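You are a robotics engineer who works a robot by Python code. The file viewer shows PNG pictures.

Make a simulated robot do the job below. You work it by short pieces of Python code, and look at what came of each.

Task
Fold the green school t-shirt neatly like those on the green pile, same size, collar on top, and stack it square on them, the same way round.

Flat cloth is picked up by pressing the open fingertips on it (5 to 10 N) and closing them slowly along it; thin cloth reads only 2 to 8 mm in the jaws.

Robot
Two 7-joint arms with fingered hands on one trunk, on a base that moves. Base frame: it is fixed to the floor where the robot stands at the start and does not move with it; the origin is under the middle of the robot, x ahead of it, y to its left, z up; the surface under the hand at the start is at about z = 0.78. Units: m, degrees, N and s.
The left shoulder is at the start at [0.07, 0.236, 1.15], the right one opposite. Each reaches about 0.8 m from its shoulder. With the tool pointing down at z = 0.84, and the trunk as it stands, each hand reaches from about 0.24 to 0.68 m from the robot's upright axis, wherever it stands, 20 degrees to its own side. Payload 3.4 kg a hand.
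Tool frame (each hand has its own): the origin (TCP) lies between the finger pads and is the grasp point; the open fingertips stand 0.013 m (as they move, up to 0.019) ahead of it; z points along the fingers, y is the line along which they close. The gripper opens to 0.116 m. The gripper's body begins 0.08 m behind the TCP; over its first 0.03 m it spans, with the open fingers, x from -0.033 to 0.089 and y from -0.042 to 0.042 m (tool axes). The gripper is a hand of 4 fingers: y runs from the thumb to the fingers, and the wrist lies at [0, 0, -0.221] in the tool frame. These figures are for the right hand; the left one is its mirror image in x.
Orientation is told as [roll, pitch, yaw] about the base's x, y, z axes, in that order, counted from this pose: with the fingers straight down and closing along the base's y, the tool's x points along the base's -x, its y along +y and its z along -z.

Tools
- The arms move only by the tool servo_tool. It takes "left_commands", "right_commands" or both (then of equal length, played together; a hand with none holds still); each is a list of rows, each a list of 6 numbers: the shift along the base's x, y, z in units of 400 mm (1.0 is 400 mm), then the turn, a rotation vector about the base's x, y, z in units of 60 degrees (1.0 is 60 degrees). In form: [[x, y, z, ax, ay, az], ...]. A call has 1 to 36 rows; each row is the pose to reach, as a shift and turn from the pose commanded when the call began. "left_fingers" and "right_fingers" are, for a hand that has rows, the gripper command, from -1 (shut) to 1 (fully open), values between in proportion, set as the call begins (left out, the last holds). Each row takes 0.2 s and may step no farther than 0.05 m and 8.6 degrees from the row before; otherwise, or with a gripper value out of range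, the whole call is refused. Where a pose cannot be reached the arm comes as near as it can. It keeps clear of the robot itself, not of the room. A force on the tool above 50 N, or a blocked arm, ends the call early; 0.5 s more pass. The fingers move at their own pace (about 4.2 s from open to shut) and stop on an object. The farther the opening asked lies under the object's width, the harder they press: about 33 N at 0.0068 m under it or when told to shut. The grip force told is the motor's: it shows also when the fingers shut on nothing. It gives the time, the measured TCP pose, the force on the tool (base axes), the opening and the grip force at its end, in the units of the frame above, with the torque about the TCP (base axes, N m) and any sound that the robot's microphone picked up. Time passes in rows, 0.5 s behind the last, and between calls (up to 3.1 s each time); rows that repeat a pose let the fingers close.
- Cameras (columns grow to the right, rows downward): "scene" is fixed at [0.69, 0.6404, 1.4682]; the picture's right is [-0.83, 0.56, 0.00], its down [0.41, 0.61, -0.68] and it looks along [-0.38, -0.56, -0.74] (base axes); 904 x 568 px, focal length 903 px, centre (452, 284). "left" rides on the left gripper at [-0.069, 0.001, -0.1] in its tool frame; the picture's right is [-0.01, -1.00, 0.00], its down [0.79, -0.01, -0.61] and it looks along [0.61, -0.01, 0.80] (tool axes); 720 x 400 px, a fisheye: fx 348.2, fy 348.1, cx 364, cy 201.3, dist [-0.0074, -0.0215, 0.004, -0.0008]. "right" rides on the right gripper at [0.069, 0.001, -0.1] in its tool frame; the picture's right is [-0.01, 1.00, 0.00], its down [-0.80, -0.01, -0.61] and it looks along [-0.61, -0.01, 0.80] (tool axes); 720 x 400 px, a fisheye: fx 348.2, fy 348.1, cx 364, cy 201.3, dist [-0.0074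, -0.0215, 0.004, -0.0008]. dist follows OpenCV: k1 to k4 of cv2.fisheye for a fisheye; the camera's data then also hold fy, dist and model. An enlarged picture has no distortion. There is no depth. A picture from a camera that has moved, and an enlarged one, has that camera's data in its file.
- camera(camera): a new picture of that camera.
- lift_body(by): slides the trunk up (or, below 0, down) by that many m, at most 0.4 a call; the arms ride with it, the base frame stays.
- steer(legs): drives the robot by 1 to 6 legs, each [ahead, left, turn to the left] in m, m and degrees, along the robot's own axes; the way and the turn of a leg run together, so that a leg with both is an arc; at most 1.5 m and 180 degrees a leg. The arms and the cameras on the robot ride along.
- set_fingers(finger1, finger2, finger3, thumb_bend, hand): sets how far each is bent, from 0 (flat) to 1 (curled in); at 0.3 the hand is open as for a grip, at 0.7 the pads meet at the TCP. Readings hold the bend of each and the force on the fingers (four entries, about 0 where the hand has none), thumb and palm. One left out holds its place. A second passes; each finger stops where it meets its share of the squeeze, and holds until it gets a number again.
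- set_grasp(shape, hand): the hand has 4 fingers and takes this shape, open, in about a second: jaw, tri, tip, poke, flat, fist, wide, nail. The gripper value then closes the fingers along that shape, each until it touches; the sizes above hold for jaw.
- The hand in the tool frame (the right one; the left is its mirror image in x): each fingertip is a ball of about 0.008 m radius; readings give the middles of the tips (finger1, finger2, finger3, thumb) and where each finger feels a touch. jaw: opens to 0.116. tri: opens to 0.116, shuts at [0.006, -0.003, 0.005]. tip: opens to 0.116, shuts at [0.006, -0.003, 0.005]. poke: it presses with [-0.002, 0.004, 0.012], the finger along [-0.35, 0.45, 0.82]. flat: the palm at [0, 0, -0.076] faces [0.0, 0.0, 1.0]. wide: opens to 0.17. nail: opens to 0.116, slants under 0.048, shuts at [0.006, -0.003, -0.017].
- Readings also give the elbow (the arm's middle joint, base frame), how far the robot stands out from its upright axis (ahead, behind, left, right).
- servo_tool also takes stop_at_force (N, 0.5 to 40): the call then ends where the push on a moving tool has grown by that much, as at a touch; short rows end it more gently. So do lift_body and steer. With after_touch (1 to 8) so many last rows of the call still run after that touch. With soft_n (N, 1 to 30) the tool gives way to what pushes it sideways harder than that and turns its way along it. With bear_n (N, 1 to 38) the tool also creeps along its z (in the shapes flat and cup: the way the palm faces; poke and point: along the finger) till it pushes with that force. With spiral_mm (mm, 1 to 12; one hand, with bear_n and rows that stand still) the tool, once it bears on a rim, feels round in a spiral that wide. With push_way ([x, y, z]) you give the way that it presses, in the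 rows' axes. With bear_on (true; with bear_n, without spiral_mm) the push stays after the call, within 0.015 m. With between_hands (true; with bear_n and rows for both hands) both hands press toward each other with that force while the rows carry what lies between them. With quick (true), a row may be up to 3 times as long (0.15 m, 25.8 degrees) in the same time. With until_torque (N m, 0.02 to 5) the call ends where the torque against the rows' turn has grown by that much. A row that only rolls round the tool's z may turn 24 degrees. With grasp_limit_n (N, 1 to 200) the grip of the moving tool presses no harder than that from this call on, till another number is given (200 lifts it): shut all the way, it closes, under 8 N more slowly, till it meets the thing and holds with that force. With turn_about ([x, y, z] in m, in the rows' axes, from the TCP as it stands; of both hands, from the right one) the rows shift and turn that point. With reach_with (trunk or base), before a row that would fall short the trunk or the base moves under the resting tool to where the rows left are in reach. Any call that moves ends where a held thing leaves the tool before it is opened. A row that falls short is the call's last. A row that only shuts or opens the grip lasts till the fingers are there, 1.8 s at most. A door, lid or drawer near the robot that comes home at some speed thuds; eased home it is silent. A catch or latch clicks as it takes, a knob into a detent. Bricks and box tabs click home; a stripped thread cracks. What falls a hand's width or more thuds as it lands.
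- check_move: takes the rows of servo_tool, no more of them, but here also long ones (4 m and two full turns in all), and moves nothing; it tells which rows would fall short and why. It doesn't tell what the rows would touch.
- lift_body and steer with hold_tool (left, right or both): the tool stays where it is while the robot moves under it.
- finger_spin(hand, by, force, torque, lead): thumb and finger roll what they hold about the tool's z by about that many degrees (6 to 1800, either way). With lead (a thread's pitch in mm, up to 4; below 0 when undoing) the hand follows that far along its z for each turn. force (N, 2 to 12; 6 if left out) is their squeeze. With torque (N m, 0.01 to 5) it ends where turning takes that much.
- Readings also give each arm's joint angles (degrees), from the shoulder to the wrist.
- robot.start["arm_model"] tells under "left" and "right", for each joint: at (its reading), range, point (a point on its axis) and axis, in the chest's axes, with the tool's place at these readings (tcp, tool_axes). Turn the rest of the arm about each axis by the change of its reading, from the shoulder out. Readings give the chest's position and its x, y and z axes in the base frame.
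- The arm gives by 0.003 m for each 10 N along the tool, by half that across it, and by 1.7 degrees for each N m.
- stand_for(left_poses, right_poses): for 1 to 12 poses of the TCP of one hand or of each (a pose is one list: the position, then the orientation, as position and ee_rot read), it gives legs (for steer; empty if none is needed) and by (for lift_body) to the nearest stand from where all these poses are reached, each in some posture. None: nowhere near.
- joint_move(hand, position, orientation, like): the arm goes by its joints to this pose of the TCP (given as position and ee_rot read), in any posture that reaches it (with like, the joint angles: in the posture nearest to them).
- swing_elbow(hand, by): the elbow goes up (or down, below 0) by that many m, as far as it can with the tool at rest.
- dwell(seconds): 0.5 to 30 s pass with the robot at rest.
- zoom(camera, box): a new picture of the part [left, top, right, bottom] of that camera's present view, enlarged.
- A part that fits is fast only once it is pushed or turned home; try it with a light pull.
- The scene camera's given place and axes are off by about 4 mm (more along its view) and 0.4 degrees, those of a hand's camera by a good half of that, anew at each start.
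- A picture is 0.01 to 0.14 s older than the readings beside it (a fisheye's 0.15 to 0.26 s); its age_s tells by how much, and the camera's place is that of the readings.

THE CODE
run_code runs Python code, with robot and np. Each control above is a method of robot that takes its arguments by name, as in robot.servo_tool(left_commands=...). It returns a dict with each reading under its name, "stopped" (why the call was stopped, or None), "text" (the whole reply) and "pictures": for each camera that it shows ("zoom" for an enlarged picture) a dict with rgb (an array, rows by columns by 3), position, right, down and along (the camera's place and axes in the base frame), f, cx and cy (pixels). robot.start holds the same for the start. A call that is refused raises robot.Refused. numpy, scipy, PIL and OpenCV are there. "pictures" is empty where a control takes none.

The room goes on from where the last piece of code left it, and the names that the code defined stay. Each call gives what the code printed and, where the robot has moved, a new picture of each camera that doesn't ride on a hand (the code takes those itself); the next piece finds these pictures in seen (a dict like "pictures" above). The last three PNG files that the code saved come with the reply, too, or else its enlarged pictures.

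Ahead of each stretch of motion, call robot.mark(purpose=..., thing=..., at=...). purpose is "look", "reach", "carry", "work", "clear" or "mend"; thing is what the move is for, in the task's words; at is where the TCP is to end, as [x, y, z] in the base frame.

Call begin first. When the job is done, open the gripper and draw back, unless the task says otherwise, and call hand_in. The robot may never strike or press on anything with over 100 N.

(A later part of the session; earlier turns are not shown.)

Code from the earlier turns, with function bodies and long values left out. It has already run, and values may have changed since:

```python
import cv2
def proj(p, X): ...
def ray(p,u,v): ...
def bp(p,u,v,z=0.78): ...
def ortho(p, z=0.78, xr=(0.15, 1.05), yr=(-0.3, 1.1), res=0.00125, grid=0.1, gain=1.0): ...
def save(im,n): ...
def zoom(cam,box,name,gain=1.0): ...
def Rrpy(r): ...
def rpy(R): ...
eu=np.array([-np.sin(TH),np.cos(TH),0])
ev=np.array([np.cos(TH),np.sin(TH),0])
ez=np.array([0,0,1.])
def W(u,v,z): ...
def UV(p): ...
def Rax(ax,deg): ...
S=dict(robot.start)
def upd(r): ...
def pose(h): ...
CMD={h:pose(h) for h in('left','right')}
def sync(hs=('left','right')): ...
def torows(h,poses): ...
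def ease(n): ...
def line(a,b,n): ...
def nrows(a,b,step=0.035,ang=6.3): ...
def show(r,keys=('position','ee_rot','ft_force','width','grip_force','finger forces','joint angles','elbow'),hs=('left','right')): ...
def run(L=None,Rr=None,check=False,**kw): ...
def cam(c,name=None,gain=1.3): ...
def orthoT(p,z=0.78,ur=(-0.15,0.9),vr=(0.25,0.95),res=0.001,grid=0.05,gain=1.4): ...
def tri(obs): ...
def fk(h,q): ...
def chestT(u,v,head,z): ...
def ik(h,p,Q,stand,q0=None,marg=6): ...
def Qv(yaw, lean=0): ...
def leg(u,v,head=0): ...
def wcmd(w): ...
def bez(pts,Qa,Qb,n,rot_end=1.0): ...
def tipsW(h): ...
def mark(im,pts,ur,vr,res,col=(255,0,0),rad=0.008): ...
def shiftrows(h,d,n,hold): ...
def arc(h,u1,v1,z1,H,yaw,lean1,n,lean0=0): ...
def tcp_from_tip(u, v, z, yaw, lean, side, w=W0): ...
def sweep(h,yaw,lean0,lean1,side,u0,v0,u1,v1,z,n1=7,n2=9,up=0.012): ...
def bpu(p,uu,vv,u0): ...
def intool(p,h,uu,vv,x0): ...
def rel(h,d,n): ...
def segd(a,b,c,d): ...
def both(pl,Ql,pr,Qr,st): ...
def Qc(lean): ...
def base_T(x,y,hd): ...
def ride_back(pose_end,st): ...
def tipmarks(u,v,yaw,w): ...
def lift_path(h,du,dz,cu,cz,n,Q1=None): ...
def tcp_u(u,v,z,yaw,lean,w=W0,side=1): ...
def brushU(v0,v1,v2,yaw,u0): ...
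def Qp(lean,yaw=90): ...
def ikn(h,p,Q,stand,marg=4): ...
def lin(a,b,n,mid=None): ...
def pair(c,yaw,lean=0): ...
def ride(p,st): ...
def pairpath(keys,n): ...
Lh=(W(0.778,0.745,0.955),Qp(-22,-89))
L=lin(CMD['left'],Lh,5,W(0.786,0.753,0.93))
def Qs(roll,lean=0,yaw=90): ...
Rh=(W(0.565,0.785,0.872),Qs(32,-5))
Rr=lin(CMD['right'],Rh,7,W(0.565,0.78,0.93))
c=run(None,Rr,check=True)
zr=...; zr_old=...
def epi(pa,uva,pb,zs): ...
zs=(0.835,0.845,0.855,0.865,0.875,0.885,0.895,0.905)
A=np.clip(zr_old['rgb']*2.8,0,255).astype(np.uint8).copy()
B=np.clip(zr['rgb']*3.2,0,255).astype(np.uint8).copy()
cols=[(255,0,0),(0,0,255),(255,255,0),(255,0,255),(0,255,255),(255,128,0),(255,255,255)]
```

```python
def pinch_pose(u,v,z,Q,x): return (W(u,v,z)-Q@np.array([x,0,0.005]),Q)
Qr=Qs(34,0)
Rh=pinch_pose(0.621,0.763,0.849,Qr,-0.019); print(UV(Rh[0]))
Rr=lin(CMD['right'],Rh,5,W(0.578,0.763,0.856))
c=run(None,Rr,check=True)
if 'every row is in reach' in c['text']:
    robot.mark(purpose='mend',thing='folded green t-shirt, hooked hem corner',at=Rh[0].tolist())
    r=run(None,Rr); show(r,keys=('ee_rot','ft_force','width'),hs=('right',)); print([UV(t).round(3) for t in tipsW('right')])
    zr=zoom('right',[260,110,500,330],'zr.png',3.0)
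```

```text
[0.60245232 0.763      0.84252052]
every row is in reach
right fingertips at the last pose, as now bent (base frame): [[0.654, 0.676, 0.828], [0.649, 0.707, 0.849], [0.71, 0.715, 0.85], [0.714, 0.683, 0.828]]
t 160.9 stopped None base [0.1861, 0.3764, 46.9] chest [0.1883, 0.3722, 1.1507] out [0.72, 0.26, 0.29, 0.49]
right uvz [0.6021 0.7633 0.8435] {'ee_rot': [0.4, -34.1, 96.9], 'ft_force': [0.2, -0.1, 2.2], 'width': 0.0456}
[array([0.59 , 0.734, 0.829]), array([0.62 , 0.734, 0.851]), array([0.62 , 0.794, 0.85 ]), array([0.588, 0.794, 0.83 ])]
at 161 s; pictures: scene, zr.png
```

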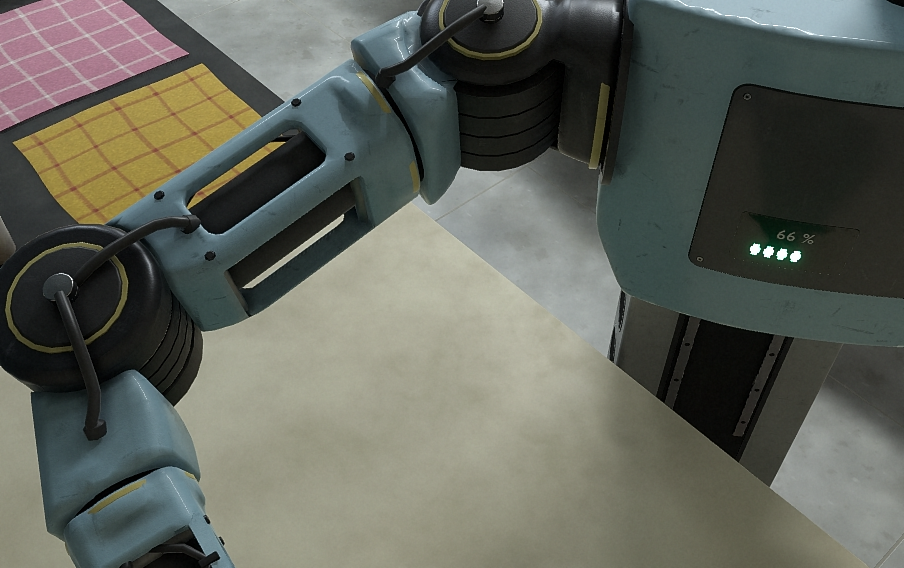

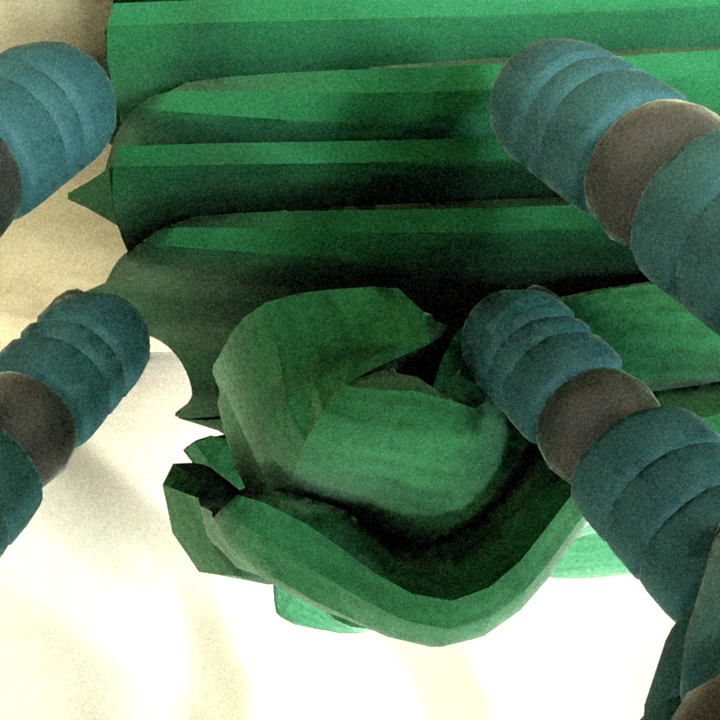

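```python
Qr=Qs(32,0)
a=pinch_pose(0.616,0.759,0.860,Qr,-0.019); b=pinch_pose(0.630,0.757,0.864,Qr,-0.019)
r=run(None,[a,b]); show(r,keys=('ft_force','width'),hs=('right',))
r=run(None,shiftrows('right',-0.002*ev,4,5),right_fingers=-1); show(r,keys=('ft_force','width','grip_force','fingertips'),hs=('right',))
zr=zoom('right',[260,110,500,330],'zr.png',3.0)
```

```text
t 162.0 stopped None base [0.1861, 0.3765, 46.9] chest [0.1886, 0.3728, 1.1506] out [0.73, 0.26, 0.29, 0.48]
right uvz [0.6109 0.757  0.8579] {'ft_force': [0.4, -0.1, -0.5], 'width': 0.0458}
t 165.7 stopped None base [0.1861, 0.3764, 46.9] chest [0.1885, 0.3726, 1.1506] out [0.73, 0.26, 0.29, 0.48]
right uvz [0.6108 0.7554 0.8581] {'ft_force': [0.0, 0.1, -0.5], 'width': 0.0, 'grip_force': 32.9, 'fingertips': [[0.0187, 0.0049, 0.0059], [-0.0184, 0.0099, 0.0073], [-0.0193, -0.0068, 0.0069], [0.0182, -0.0029, 0.0032]]}
at 166 s; pictures: scene, zr.png
```

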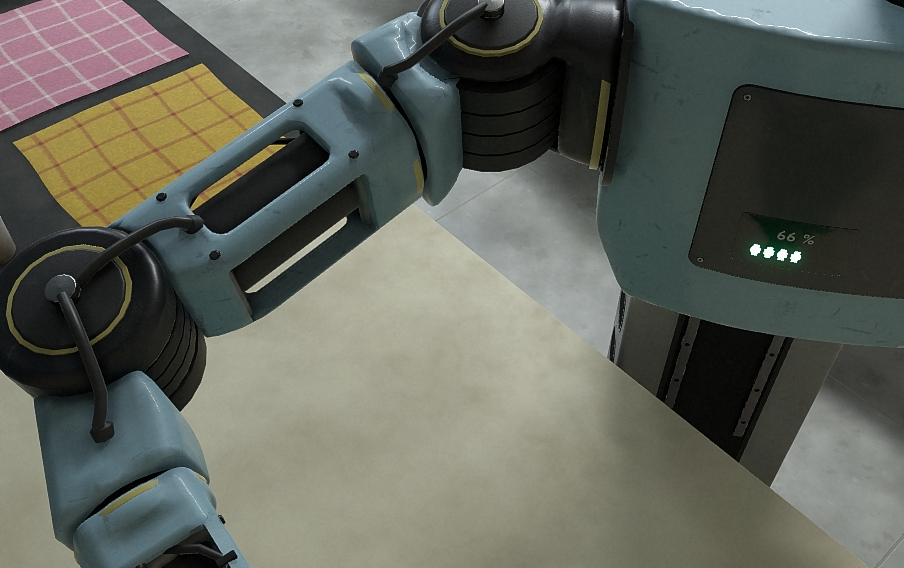

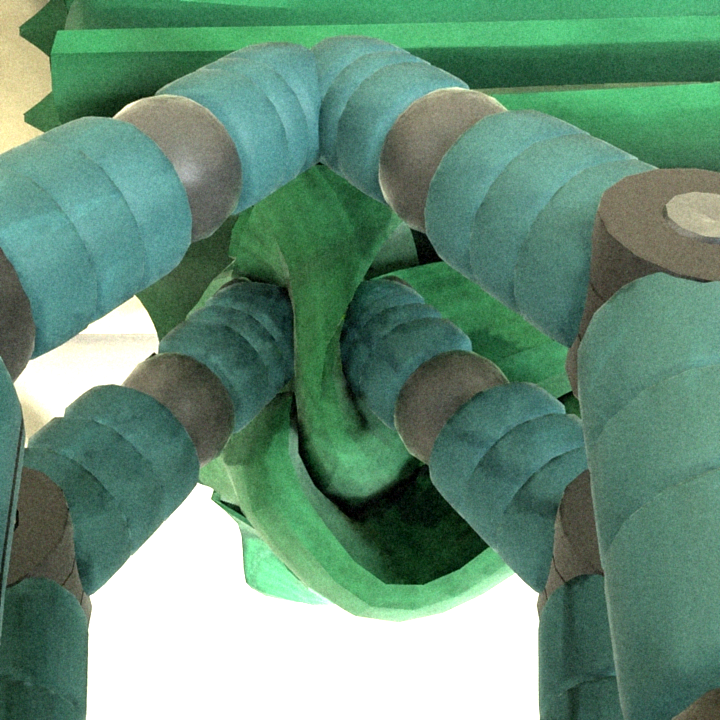

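```python
Rh=pinch_pose(0.630,0.742,0.906,Qs(30,-22),-0.019)
Rr=lin(CMD['right'],Rh,6)
c=run(None,Rr,check=True)
if 'every row is in reach' in c['text']:
    r=run(None,Rr); show(r,keys=('ft_force','width'),hs=('right',))
    r3=cam('right','r3.png',2.4)
    zr=zoom('right',[230,60,500,330],'zr.png',3.0)
    zl=zoom('left',[230,0,560,220],'zc.png',2.2)
```

```text
every row is in reach
right fingertips at the last pose, as now bent (base frame): [[0.664, 0.686, 0.886], [0.649, 0.717, 0.901], [0.664, 0.719, 0.907], [0.671, 0.686, 0.89]]
t 170.3 stopped None base [0.1861, 0.3764, 46.9] chest [0.1884, 0.3727, 1.1512] out [0.73, 0.26, 0.29, 0.48]
right uvz [0.6109 0.7441 0.9013] {'ft_force': [0.2, -0.4, -0.4], 'width': 0.0}
at 172 s; pictures: scene, r3.png, zr.png, zc.png
```

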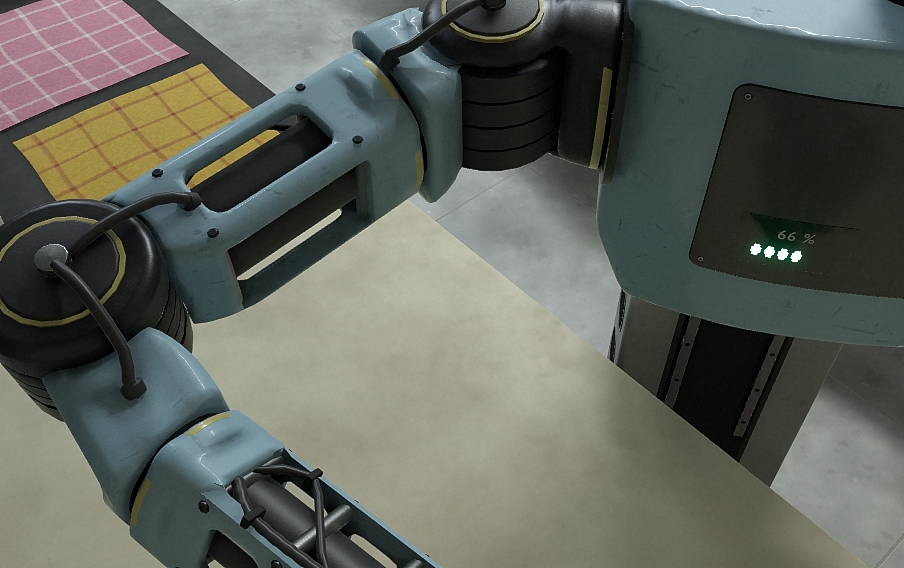

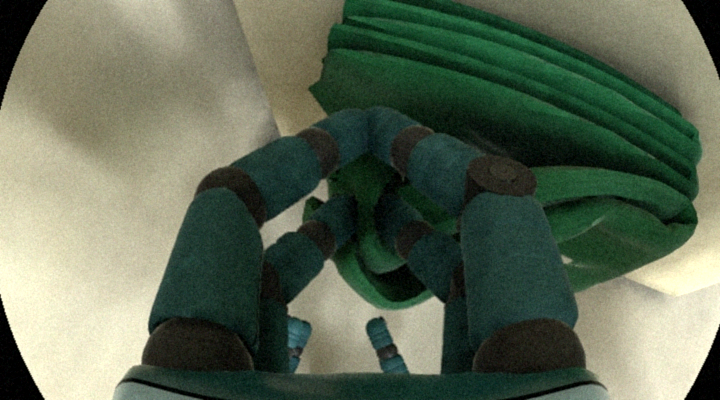

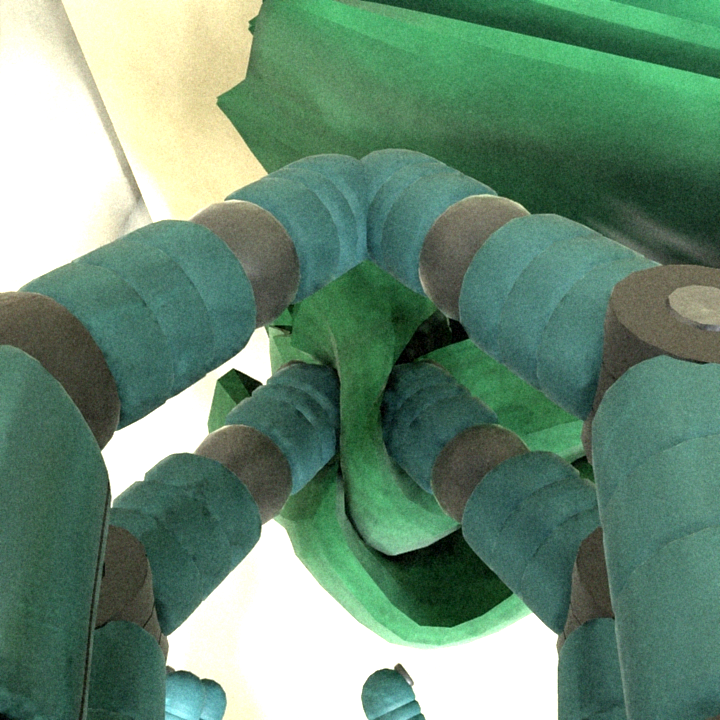

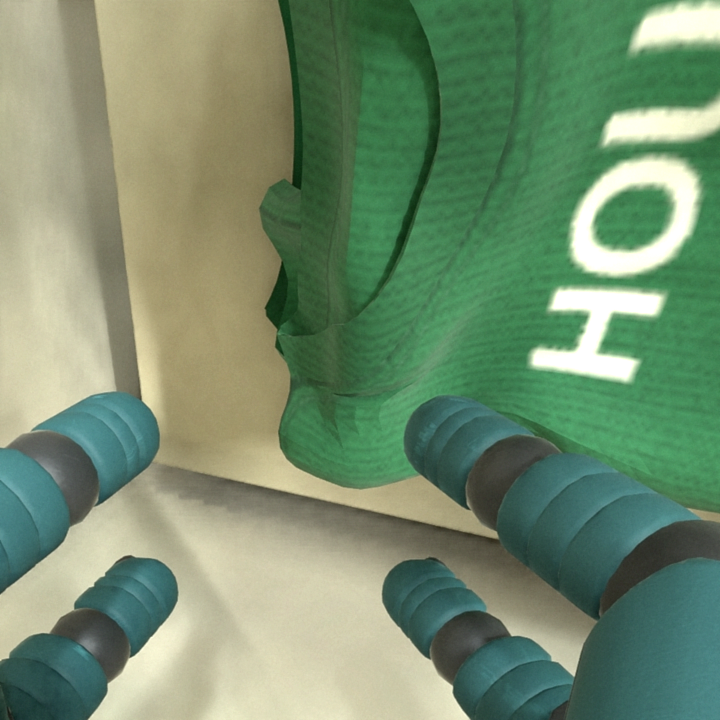

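```python
p,Q=CMD['right']
Rr=[(p+0.014*s*(Q@np.array([0,-1,0])),Q) for s in np.linspace(1/8,1,8)]
print(UV(Q@np.array([0,-1,0])))
r=run(None,Rr,right_fingers=wcmd(0.05)); show(r,keys=('ft_force','width'),hs=('right',))
r3=cam('right','r3.png',2.4)
zr=zoom('right',[230,30,520,320],'zr.png',3.0)
```

```text
[-4.01039271e-17  9.27183855e-01  3.74606593e-01]
t 175.6 stopped None base [0.1861, 0.3764, 46.9] chest [0.1884, 0.3727, 1.1512] out [0.73, 0.26, 0.29, 0.48]
right uvz [0.6107 0.7569 0.9059] {'ft_force': [0.2, -0.7, 0.1], 'width': 0.05}
at 176 s; pictures: scene, r3.png, zr.png
```

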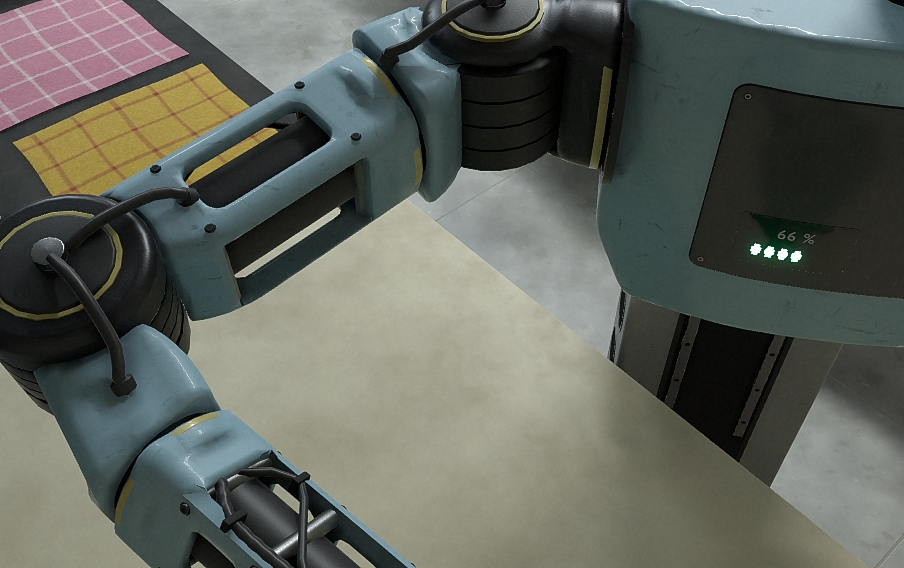

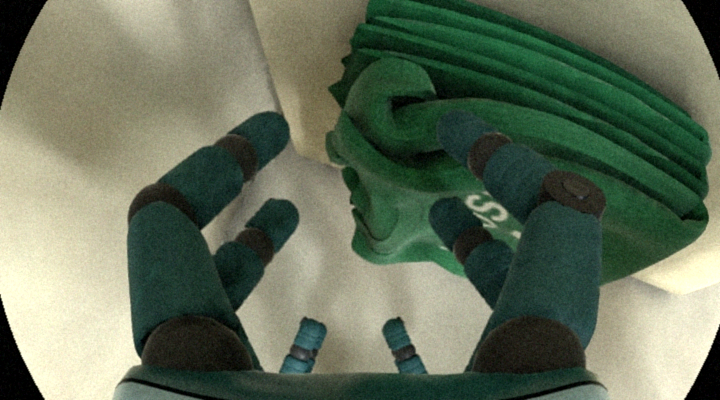

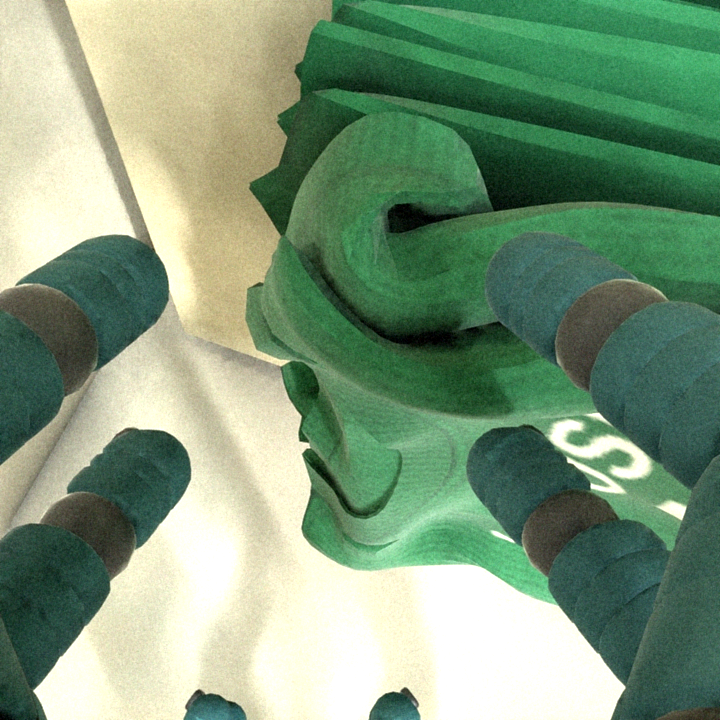

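```python
for nme,uv in dict(bottom=(380,113),corner=(468,143),tip=(492,208),hole=(400,215),front=(290,215),body=(600,203)).items(): print(nme,[UV(bp(zr,*uv,z=z)).round(3).tolist() for z in(0.835,0.845,0.855)])
zr_old=zr
Rh=pinch_pose(0.588,0.752,0.853,Qs(38,0),-0.019)
Rr=lin(CMD['right'],Rh,6,W(0.565,0.754,0.895))
c=run(None,Rr,check=True)
if 'every row is in reach' in c['text']:
    robot.mark(purpose='mend',thing='folded green t-shirt, tucked hem corner',at=Rh[0].tolist())
    r=run(None,Rr,right_fingers=wcmd(0.06)); show(r,keys=('ft_force','width'),hs=('right',)); print([UV(t).round(3) for t in tipsW('right')])
    zr=zoom('right',[250,120,490,340],'zr.png',3.0)
```

```text
bottom [[0.62, 0.773, 0.835], [0.61, 0.77, 0.845], [0.6, 0.767, 0.855]]
corner [[0.621, 0.753, 0.835], [0.611, 0.751, 0.845], [0.601, 0.75, 0.855]]
tip [[0.638, 0.744, 0.835], [0.627, 0.743, 0.845], [0.615, 0.743, 0.855]]
hole [[0.65, 0.765, 0.835], [0.638, 0.763, 0.845], [0.625, 0.761, 0.855]]
front [[0.664, 0.796, 0.835], [0.65, 0.791, 0.845], [0.636, 0.786, 0.855]]
body [[0.627, 0.722, 0.835], [0.616, 0.723, 0.845], [0.606, 0.725, 0.855]]
every row is in reach
right fingertips at the last pose, as now bent (base frame): [[0.644, 0.643, 0.829], [0.639, 0.672, 0.854], [0.707, 0.681, 0.854], [0.709, 0.652, 0.829]]
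t 177.4 stopped None base [0.1861, 0.3764, 46.9] chest [0.1885, 0.3724, 1.1512] out [0.73, 0.26, 0.29, 0.52]
right uvz [0.5697 0.7517 0.8448] {'ft_force': [0.2, 0.3, -0.2], 'width': 0.0588}
[array([0.558, 0.714, 0.829]), array([0.587, 0.715, 0.854]), array([0.587, 0.789, 0.854]), array([0.558, 0.79 , 0.829])]
at 177 s; pictures: scene, zr.png
```

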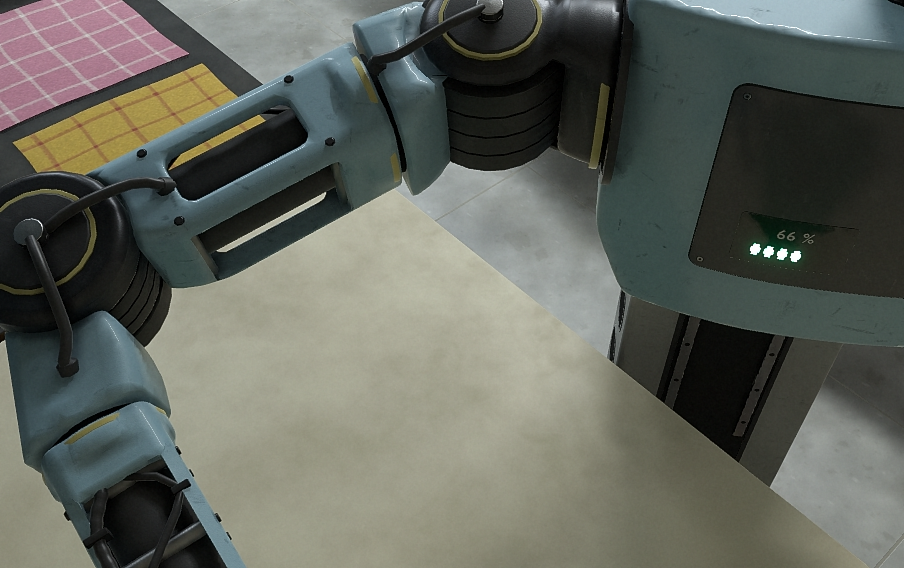

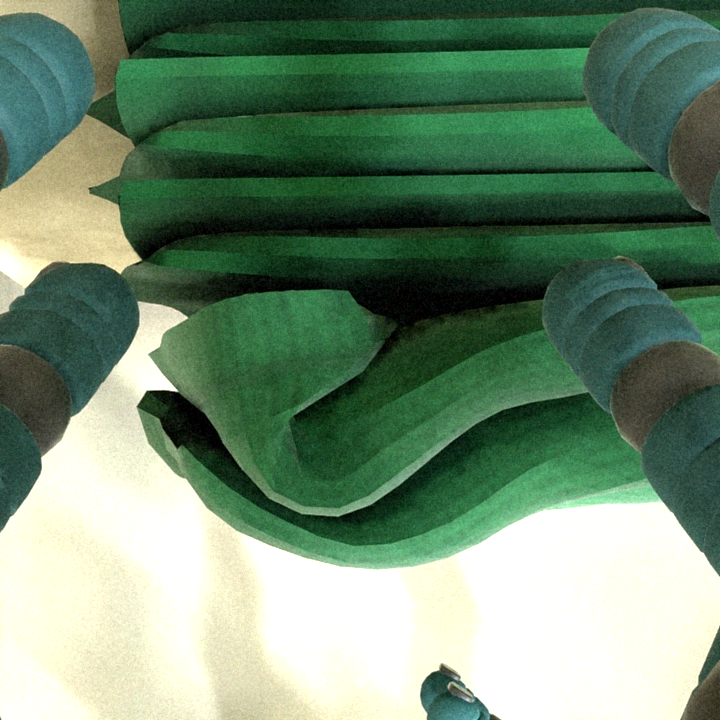

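```python
for nme,a,b in [('tip',(492,208),(398,325)),('corner',(468,143),(350,291)),('kink',(390,207),(292,418)),('bottom',(380,113),(240,293)),('arch',(400,342),(325,515)),('topedge',(480,415),(380,568)),('topcorner',(285,236),(178,447))]:
    X,e=tri([(zr_old,a),(zr,b)]); print(nme,UV(X).round(4),np.round(e,4))
for nme,uv in dict(body1=(470,318),body2=(540,302),body3=(400,420),piletop=(400,232)).items(): print(nme,[bpu(zr,*uv,u0).round(3).tolist() for u0 in(0.612,0.622)])
```

```text
tip [0.6223 0.7422 0.8484] [0.0009 0.0009]
corner [0.6114 0.7507 0.8445] [0.0007 0.0007]
kink [0.6097 0.7598 0.8662] [0.0002 0.0002]
bottom [0.6099 0.7692 0.8451] [0.0005 0.0005]
arch [0.6295 0.7529 0.8814] [0.0019 0.0019]
topedge [0.6289 0.7383 0.891 ] [0.0068 0.0068]
topcorner [0.6235 0.7806 0.8698] [0.0002 0.0002]
body1 [[0.612, 0.729, 0.849], [0.622, 0.728, 0.847]]
body2 [[0.612, 0.717, 0.846], [0.622, 0.715, 0.844]]
body3 [[0.612, 0.742, 0.866], [0.622, 0.741, 0.865]]
piletop [[0.612, 0.741, 0.834], [0.622, 0.74, 0.831]]
at 177 s; pictures: none, as the robot has not moved
```

```python
Qr=Qs(34,0)
Rh=pinch_pose(0.624,0.766,0.8528,Qr,-0.019)
Rr=lin(CMD['right'],Rh,4,pinch_pose(0.60,0.765,0.853,Qr,-0.019)[0])
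r=run(None,Rr); show(r,keys=('ft_force','width'),hs=('right',)); print([UV(t).round(3) for t in tipsW('right')])
zr=zoom('right',[250,120,490,340],'zr.png',3.0)
```

```text
t 178.8 stopped None base [0.1861, 0.3764, 46.9] chest [0.1885, 0.3726, 1.1505] out [0.73, 0.26, 0.29, 0.49]
right uvz [0.6051 0.7659 0.8468] {'ft_force': [-0.3, 0.1, -0.5], 'width': 0.059}
[array([0.592, 0.728, 0.832]), array([0.623, 0.729, 0.855]), array([0.623, 0.803, 0.855]), array([0.592, 0.804, 0.832])]
at 179 s; pictures: scene, zr.png
```

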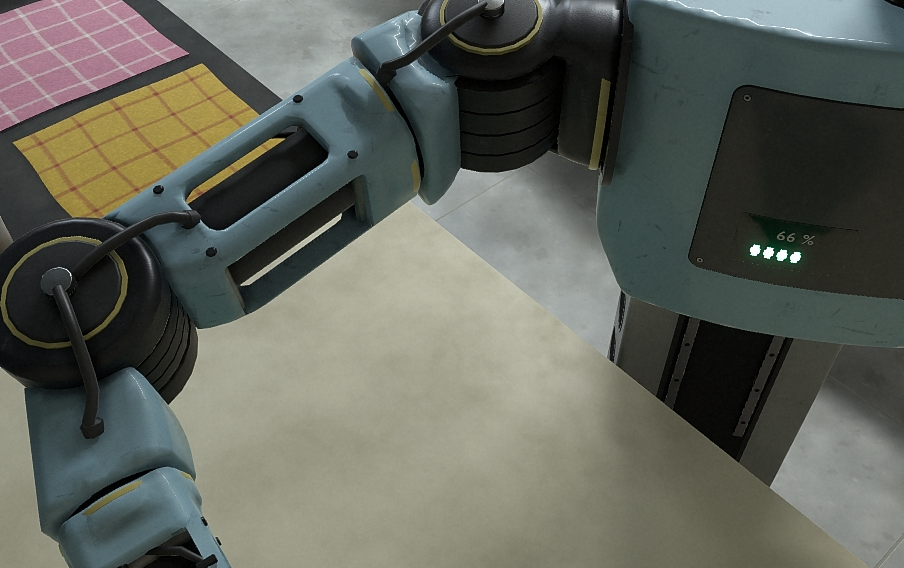

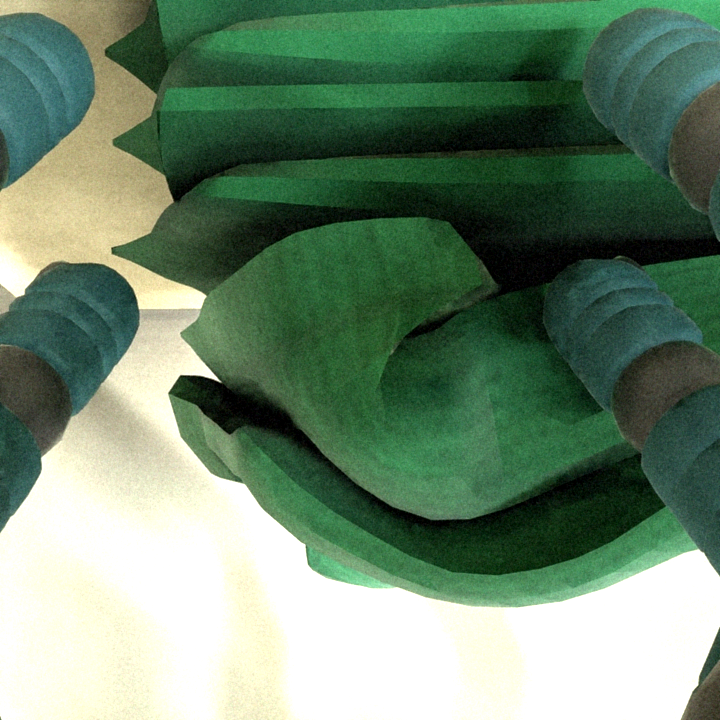

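```python
p,Q=CMD['right']
Rr=[(p-0.003*ez*min(1,(i+1)/2)+0.026*ev*min(1,(i+1)/10),Q) for i in range(11)]
r=run(None,Rr,right_fingers=-1); show(r,keys=('ft_force','width','grip_force','fingertips'),hs=('right',))
r3=cam('right','r3.png',2.4)
zr=zoom('right',[270,110,510,340],'zr.png',3.0)
```

```text
t 181.8 stopped None base [0.1861, 0.3764, 46.9] chest [0.1884, 0.3726, 1.1502] out [0.73, 0.26, 0.29, 0.48]
right uvz [0.6049 0.7919 0.8437] {'ft_force': [-0.8, 0.0, 0.6], 'width': 0.0, 'grip_force': 0.1, 'fingertips': [[0.0187, 0.0087, 0.0074], [-0.0192, 0.0104, 0.0045], [-0.0187, -0.0166, 0.0048], [0.0187, -0.0037, 0.0058]]}
at 182 s; pictures: scene, r3.png, zr.png
```

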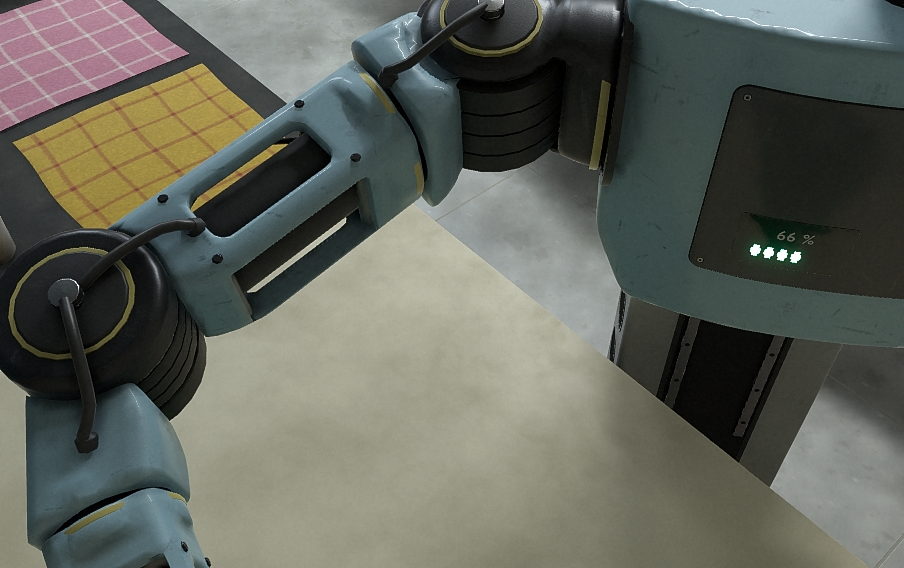

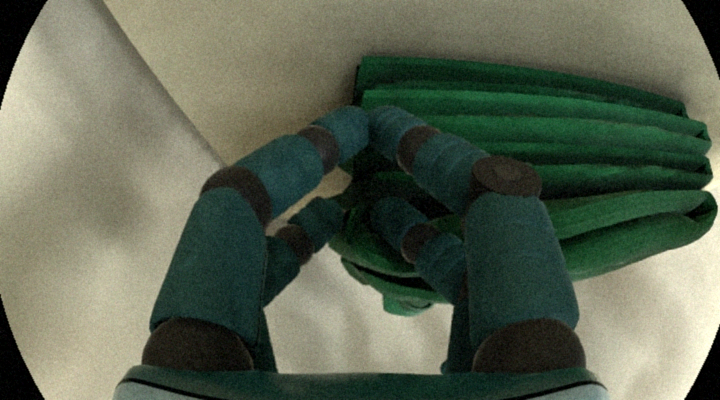

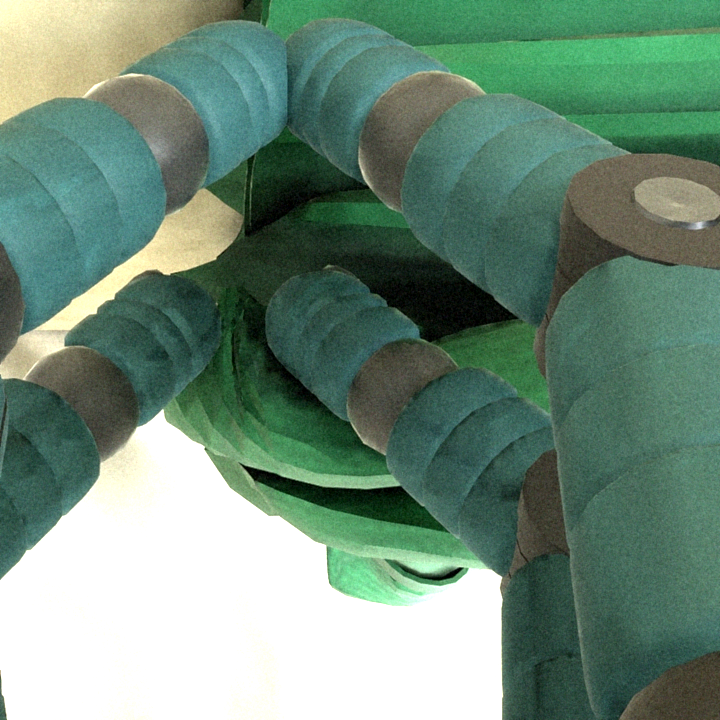

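```python
zr0=zoom('right',[320,180,430,290],'zr0.png',3.2)
p,Q=CMD['right']
Rr=[(p+0.008*ev*min(1,s*2)-0.03*eu*max(0,s-0.4)/0.6+0.006*ez*s,Q) for s in np.linspace(1/8,1,8)]
robot.mark(purpose='clear',thing='folded green t-shirt, hem corner',at=Rr[-1][0].tolist())
r=run(None,Rr,right_fingers=wcmd(0.045)); show(r,keys=('ft_force','width'),hs=('right',))
r3=cam('right','r3.png',2.4)
zr=zoom('right',[290,130,530,350],'zr.png',3.0)
```

```text
t 186.9 stopped None base [0.1861, 0.3764, 46.9] chest [0.1886, 0.3727, 1.1503] out [0.73, 0.26, 0.29, 0.5]
right uvz [0.5751 0.8001 0.8491] {'ft_force': [0.4, 0.5, -0.5], 'width': 0.0451}
at 187 s; pictures: scene, zr0.png, r3.png, zr.png
```

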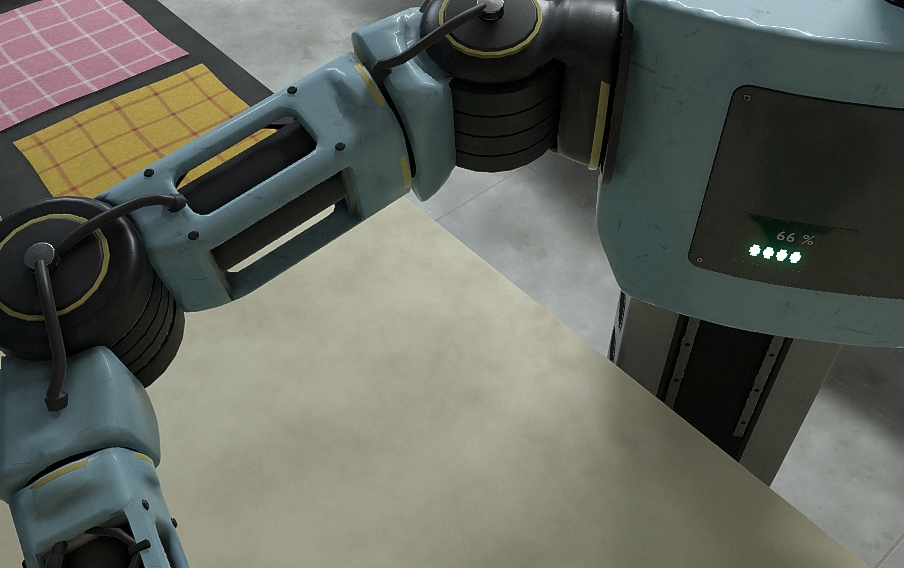

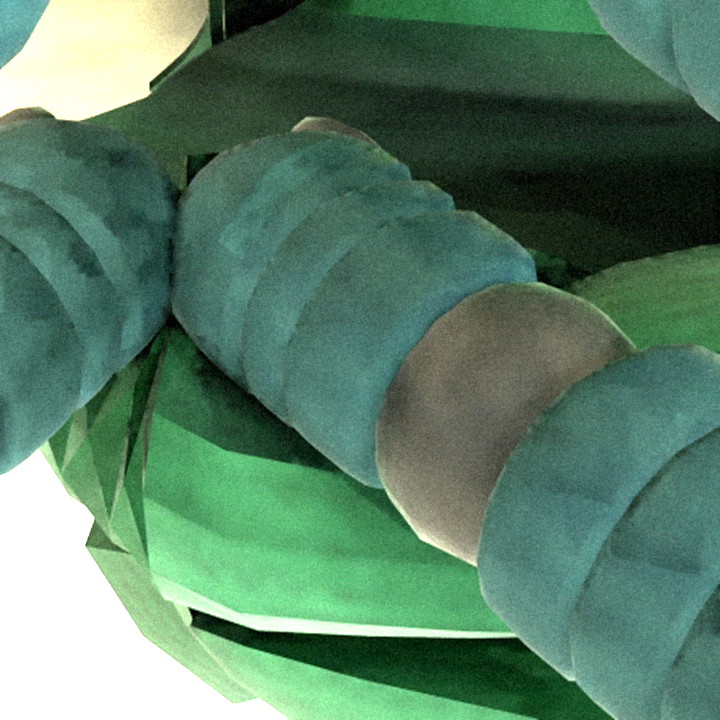

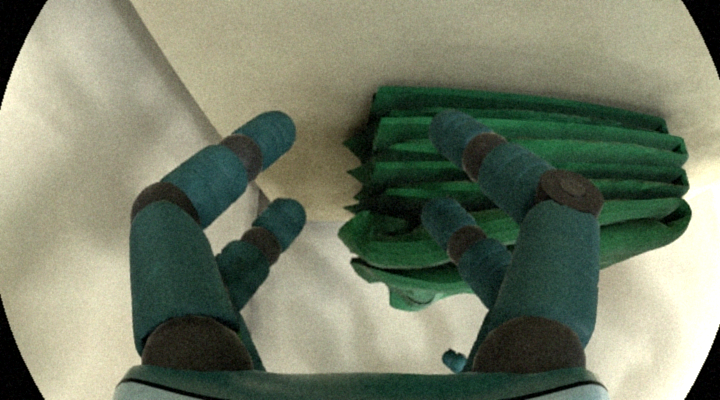

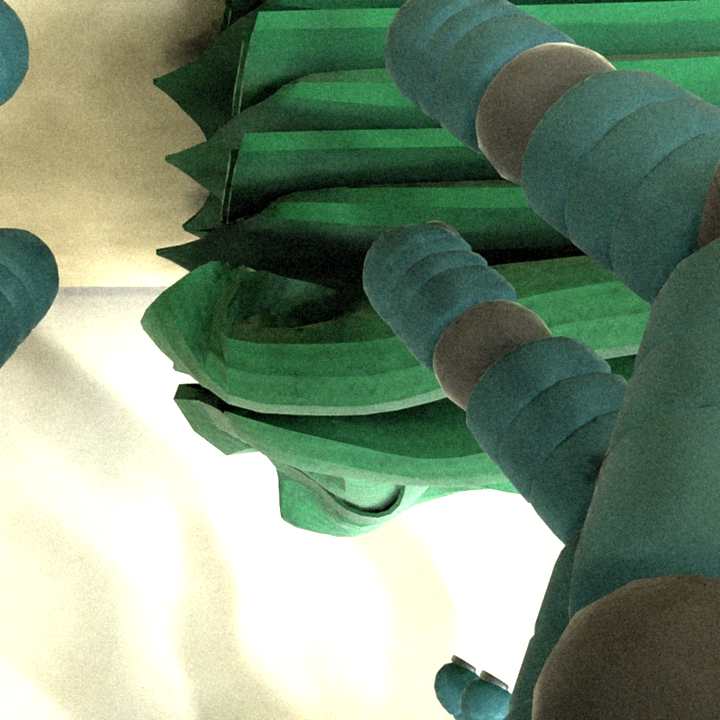

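```python
zr2=zoom('right',[590,100,720,290],'zr2.png',3.0)
for nme,uv in dict(mine=(691,212),pile2=(688,182),pile1=(687,148),top_mid=(600,258)).items(): print(nme,bpu(r3,*uv,0.612).round(3))
for nme,uv in dict(front=(142,320),lowfront=(220,262),toplower=(330,413),topcorner=(228,452),neck=(175,398)).items(): print(nme,[bpu(zr,*uv,u0).round(3).tolist() for u0 in(0.62,0.65,0.675)])
for nme,uv in dict(Ltop=(345,535),Lfront=(280,510)).items(): print(nme,[bpu(zr,*uv,u0).round(3).tolist() for u0 in(0.76,0.78)])
zl=zoom('left',[230,0,600,240],'zc.png',2.2)
l3=cam('left')
save(np.hstack([orthoT(zl,z=z,ur=(0.62,0.86),vr=(0.52,0.84),res=0.0005,gain=2.2,grid=0.02) for z in (0.86,0.885)]),'a.png')
```

```text
mine [0.612 0.578 0.853]
pile2 [0.612 0.573 0.831]
pile1 [0.612 0.559 0.803]
top_mid [0.612 0.678 0.875]
front [[0.62, 0.812, 0.856], [0.65, 0.814, 0.849], [0.675, 0.816, 0.843]]
lowfront [[0.62, 0.798, 0.846], [0.65, 0.798, 0.837], [0.675, 0.798, 0.829]]
toplower [[0.62, 0.779, 0.873], [0.65, 0.776, 0.869], [0.675, 0.773, 0.866]]
topcorner [[0.62, 0.797, 0.879], [0.65, 0.797, 0.877], [0.675, 0.796, 0.874]]
neck [[0.62, 0.806, 0.87], [0.65, 0.807, 0.866], [0.675, 0.808, 0.862]]
Ltop [[0.76, 0.759, 0.892], [0.78, 0.756, 0.892]]
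Lfront [[0.76, 0.779, 0.885], [0.78, 0.778, 0.884]]
at 187 s; pictures: zr2.png, zc.png, a.png
```

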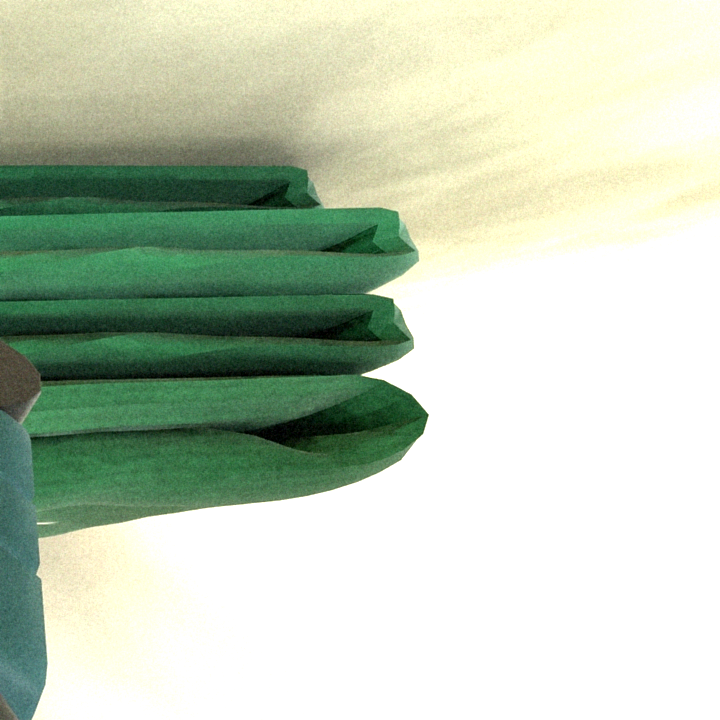

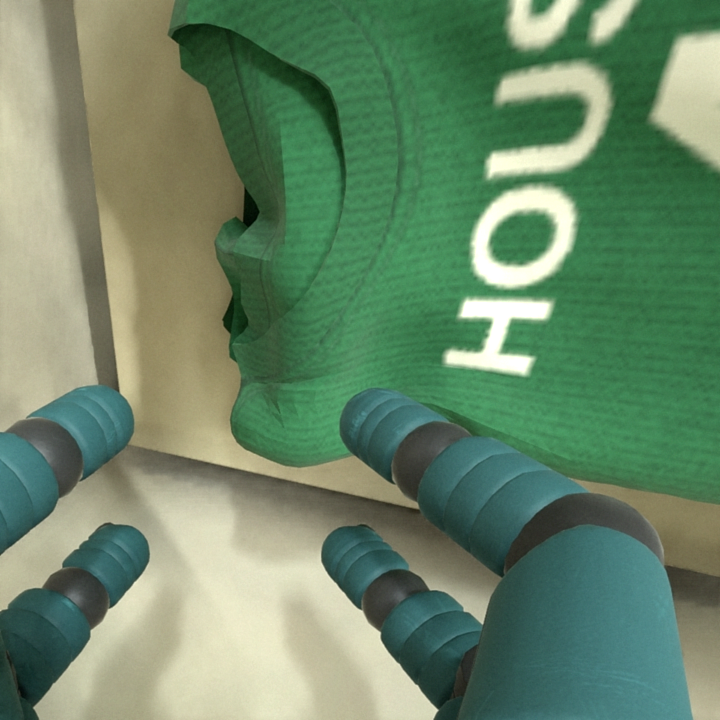

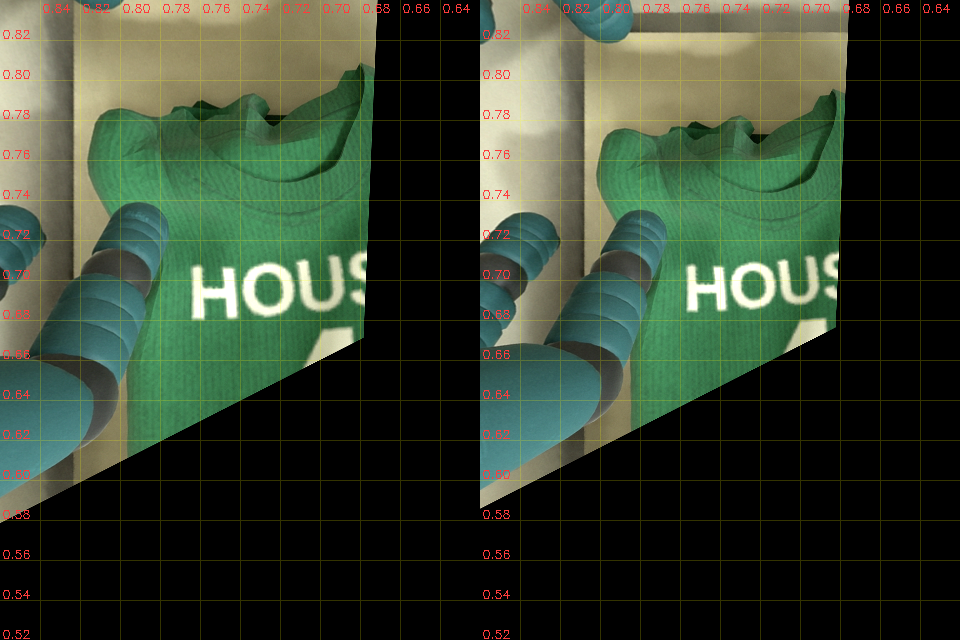

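```python
def tipL(u,v,z,lean): return tcp_from_tip(u,v,z,-90,lean,-1,0.0445)
K=[(0.774,0.721,0.925,-27),(0.770,0.722,0.902,-32),(0.768,0.724,0.883,-36),(0.768,0.729,0.872,-38),(0.768,0.738,0.868,-38),(0.768,0.747,0.866,-38),(0.768,0.756,0.864,-38),(0.768,0.764,0.8625,-38),(0.768,0.770,0.862,-38),(0.768,0.772,0.868,-38),(0.767,0.769,0.89,-37),(0.765,0.760,0.92,-35),(0.762,0.745,0.945,-32)]
L=[tipL(*k) for k in K]
c=run(L,None,check=True)
if 'every row is in reach' in c['text']:
    robot.mark(purpose='work',thing='folded green t-shirt, smooth the left shoulder',at=L[8][0].tolist())
    r=run(L,None); show(r,keys=('ft_force','joint angles'),hs=('left',)); print(UV(S['left_elbow']))
    zr=zoom('right',[290,130,530,350],'zr.png',3.0)
    zl=zoom('left',[260,0,680,270],'zc.png',2.2)
    save(np.hstack([orthoT(zl,z=z,ur=(0.62,0.86),vr=(0.52,0.84),res=0.0005,gain=2.2,grid=0.02) for z in (0.865,)]),'a.png')
```

```text
every row is in reach
left fingertips at the last pose, as now bent (base frame): [[0.698, 0.836, 0.977], [0.693, 0.874, 0.977], [0.641, 0.868, 0.945], [0.646, 0.83, 0.945]]
t 190.2 stopped None base [0.1861, 0.3764, 46.9] chest [0.1887, 0.3727, 1.1511] out [0.73, 0.26, 0.31, 0.5]
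left uvz [0.7604 0.7683 0.9649] {'ft_force': [-1.1, -1.0, -1.3], 'joint angles': [95.3, 6.3, -100.5, 50.1, 97.9, -53.9, 4.2]}
[0.74686062 0.34331359 1.172     ]
at 190 s; pictures: scene, zr.png, zc.png, a.png
```

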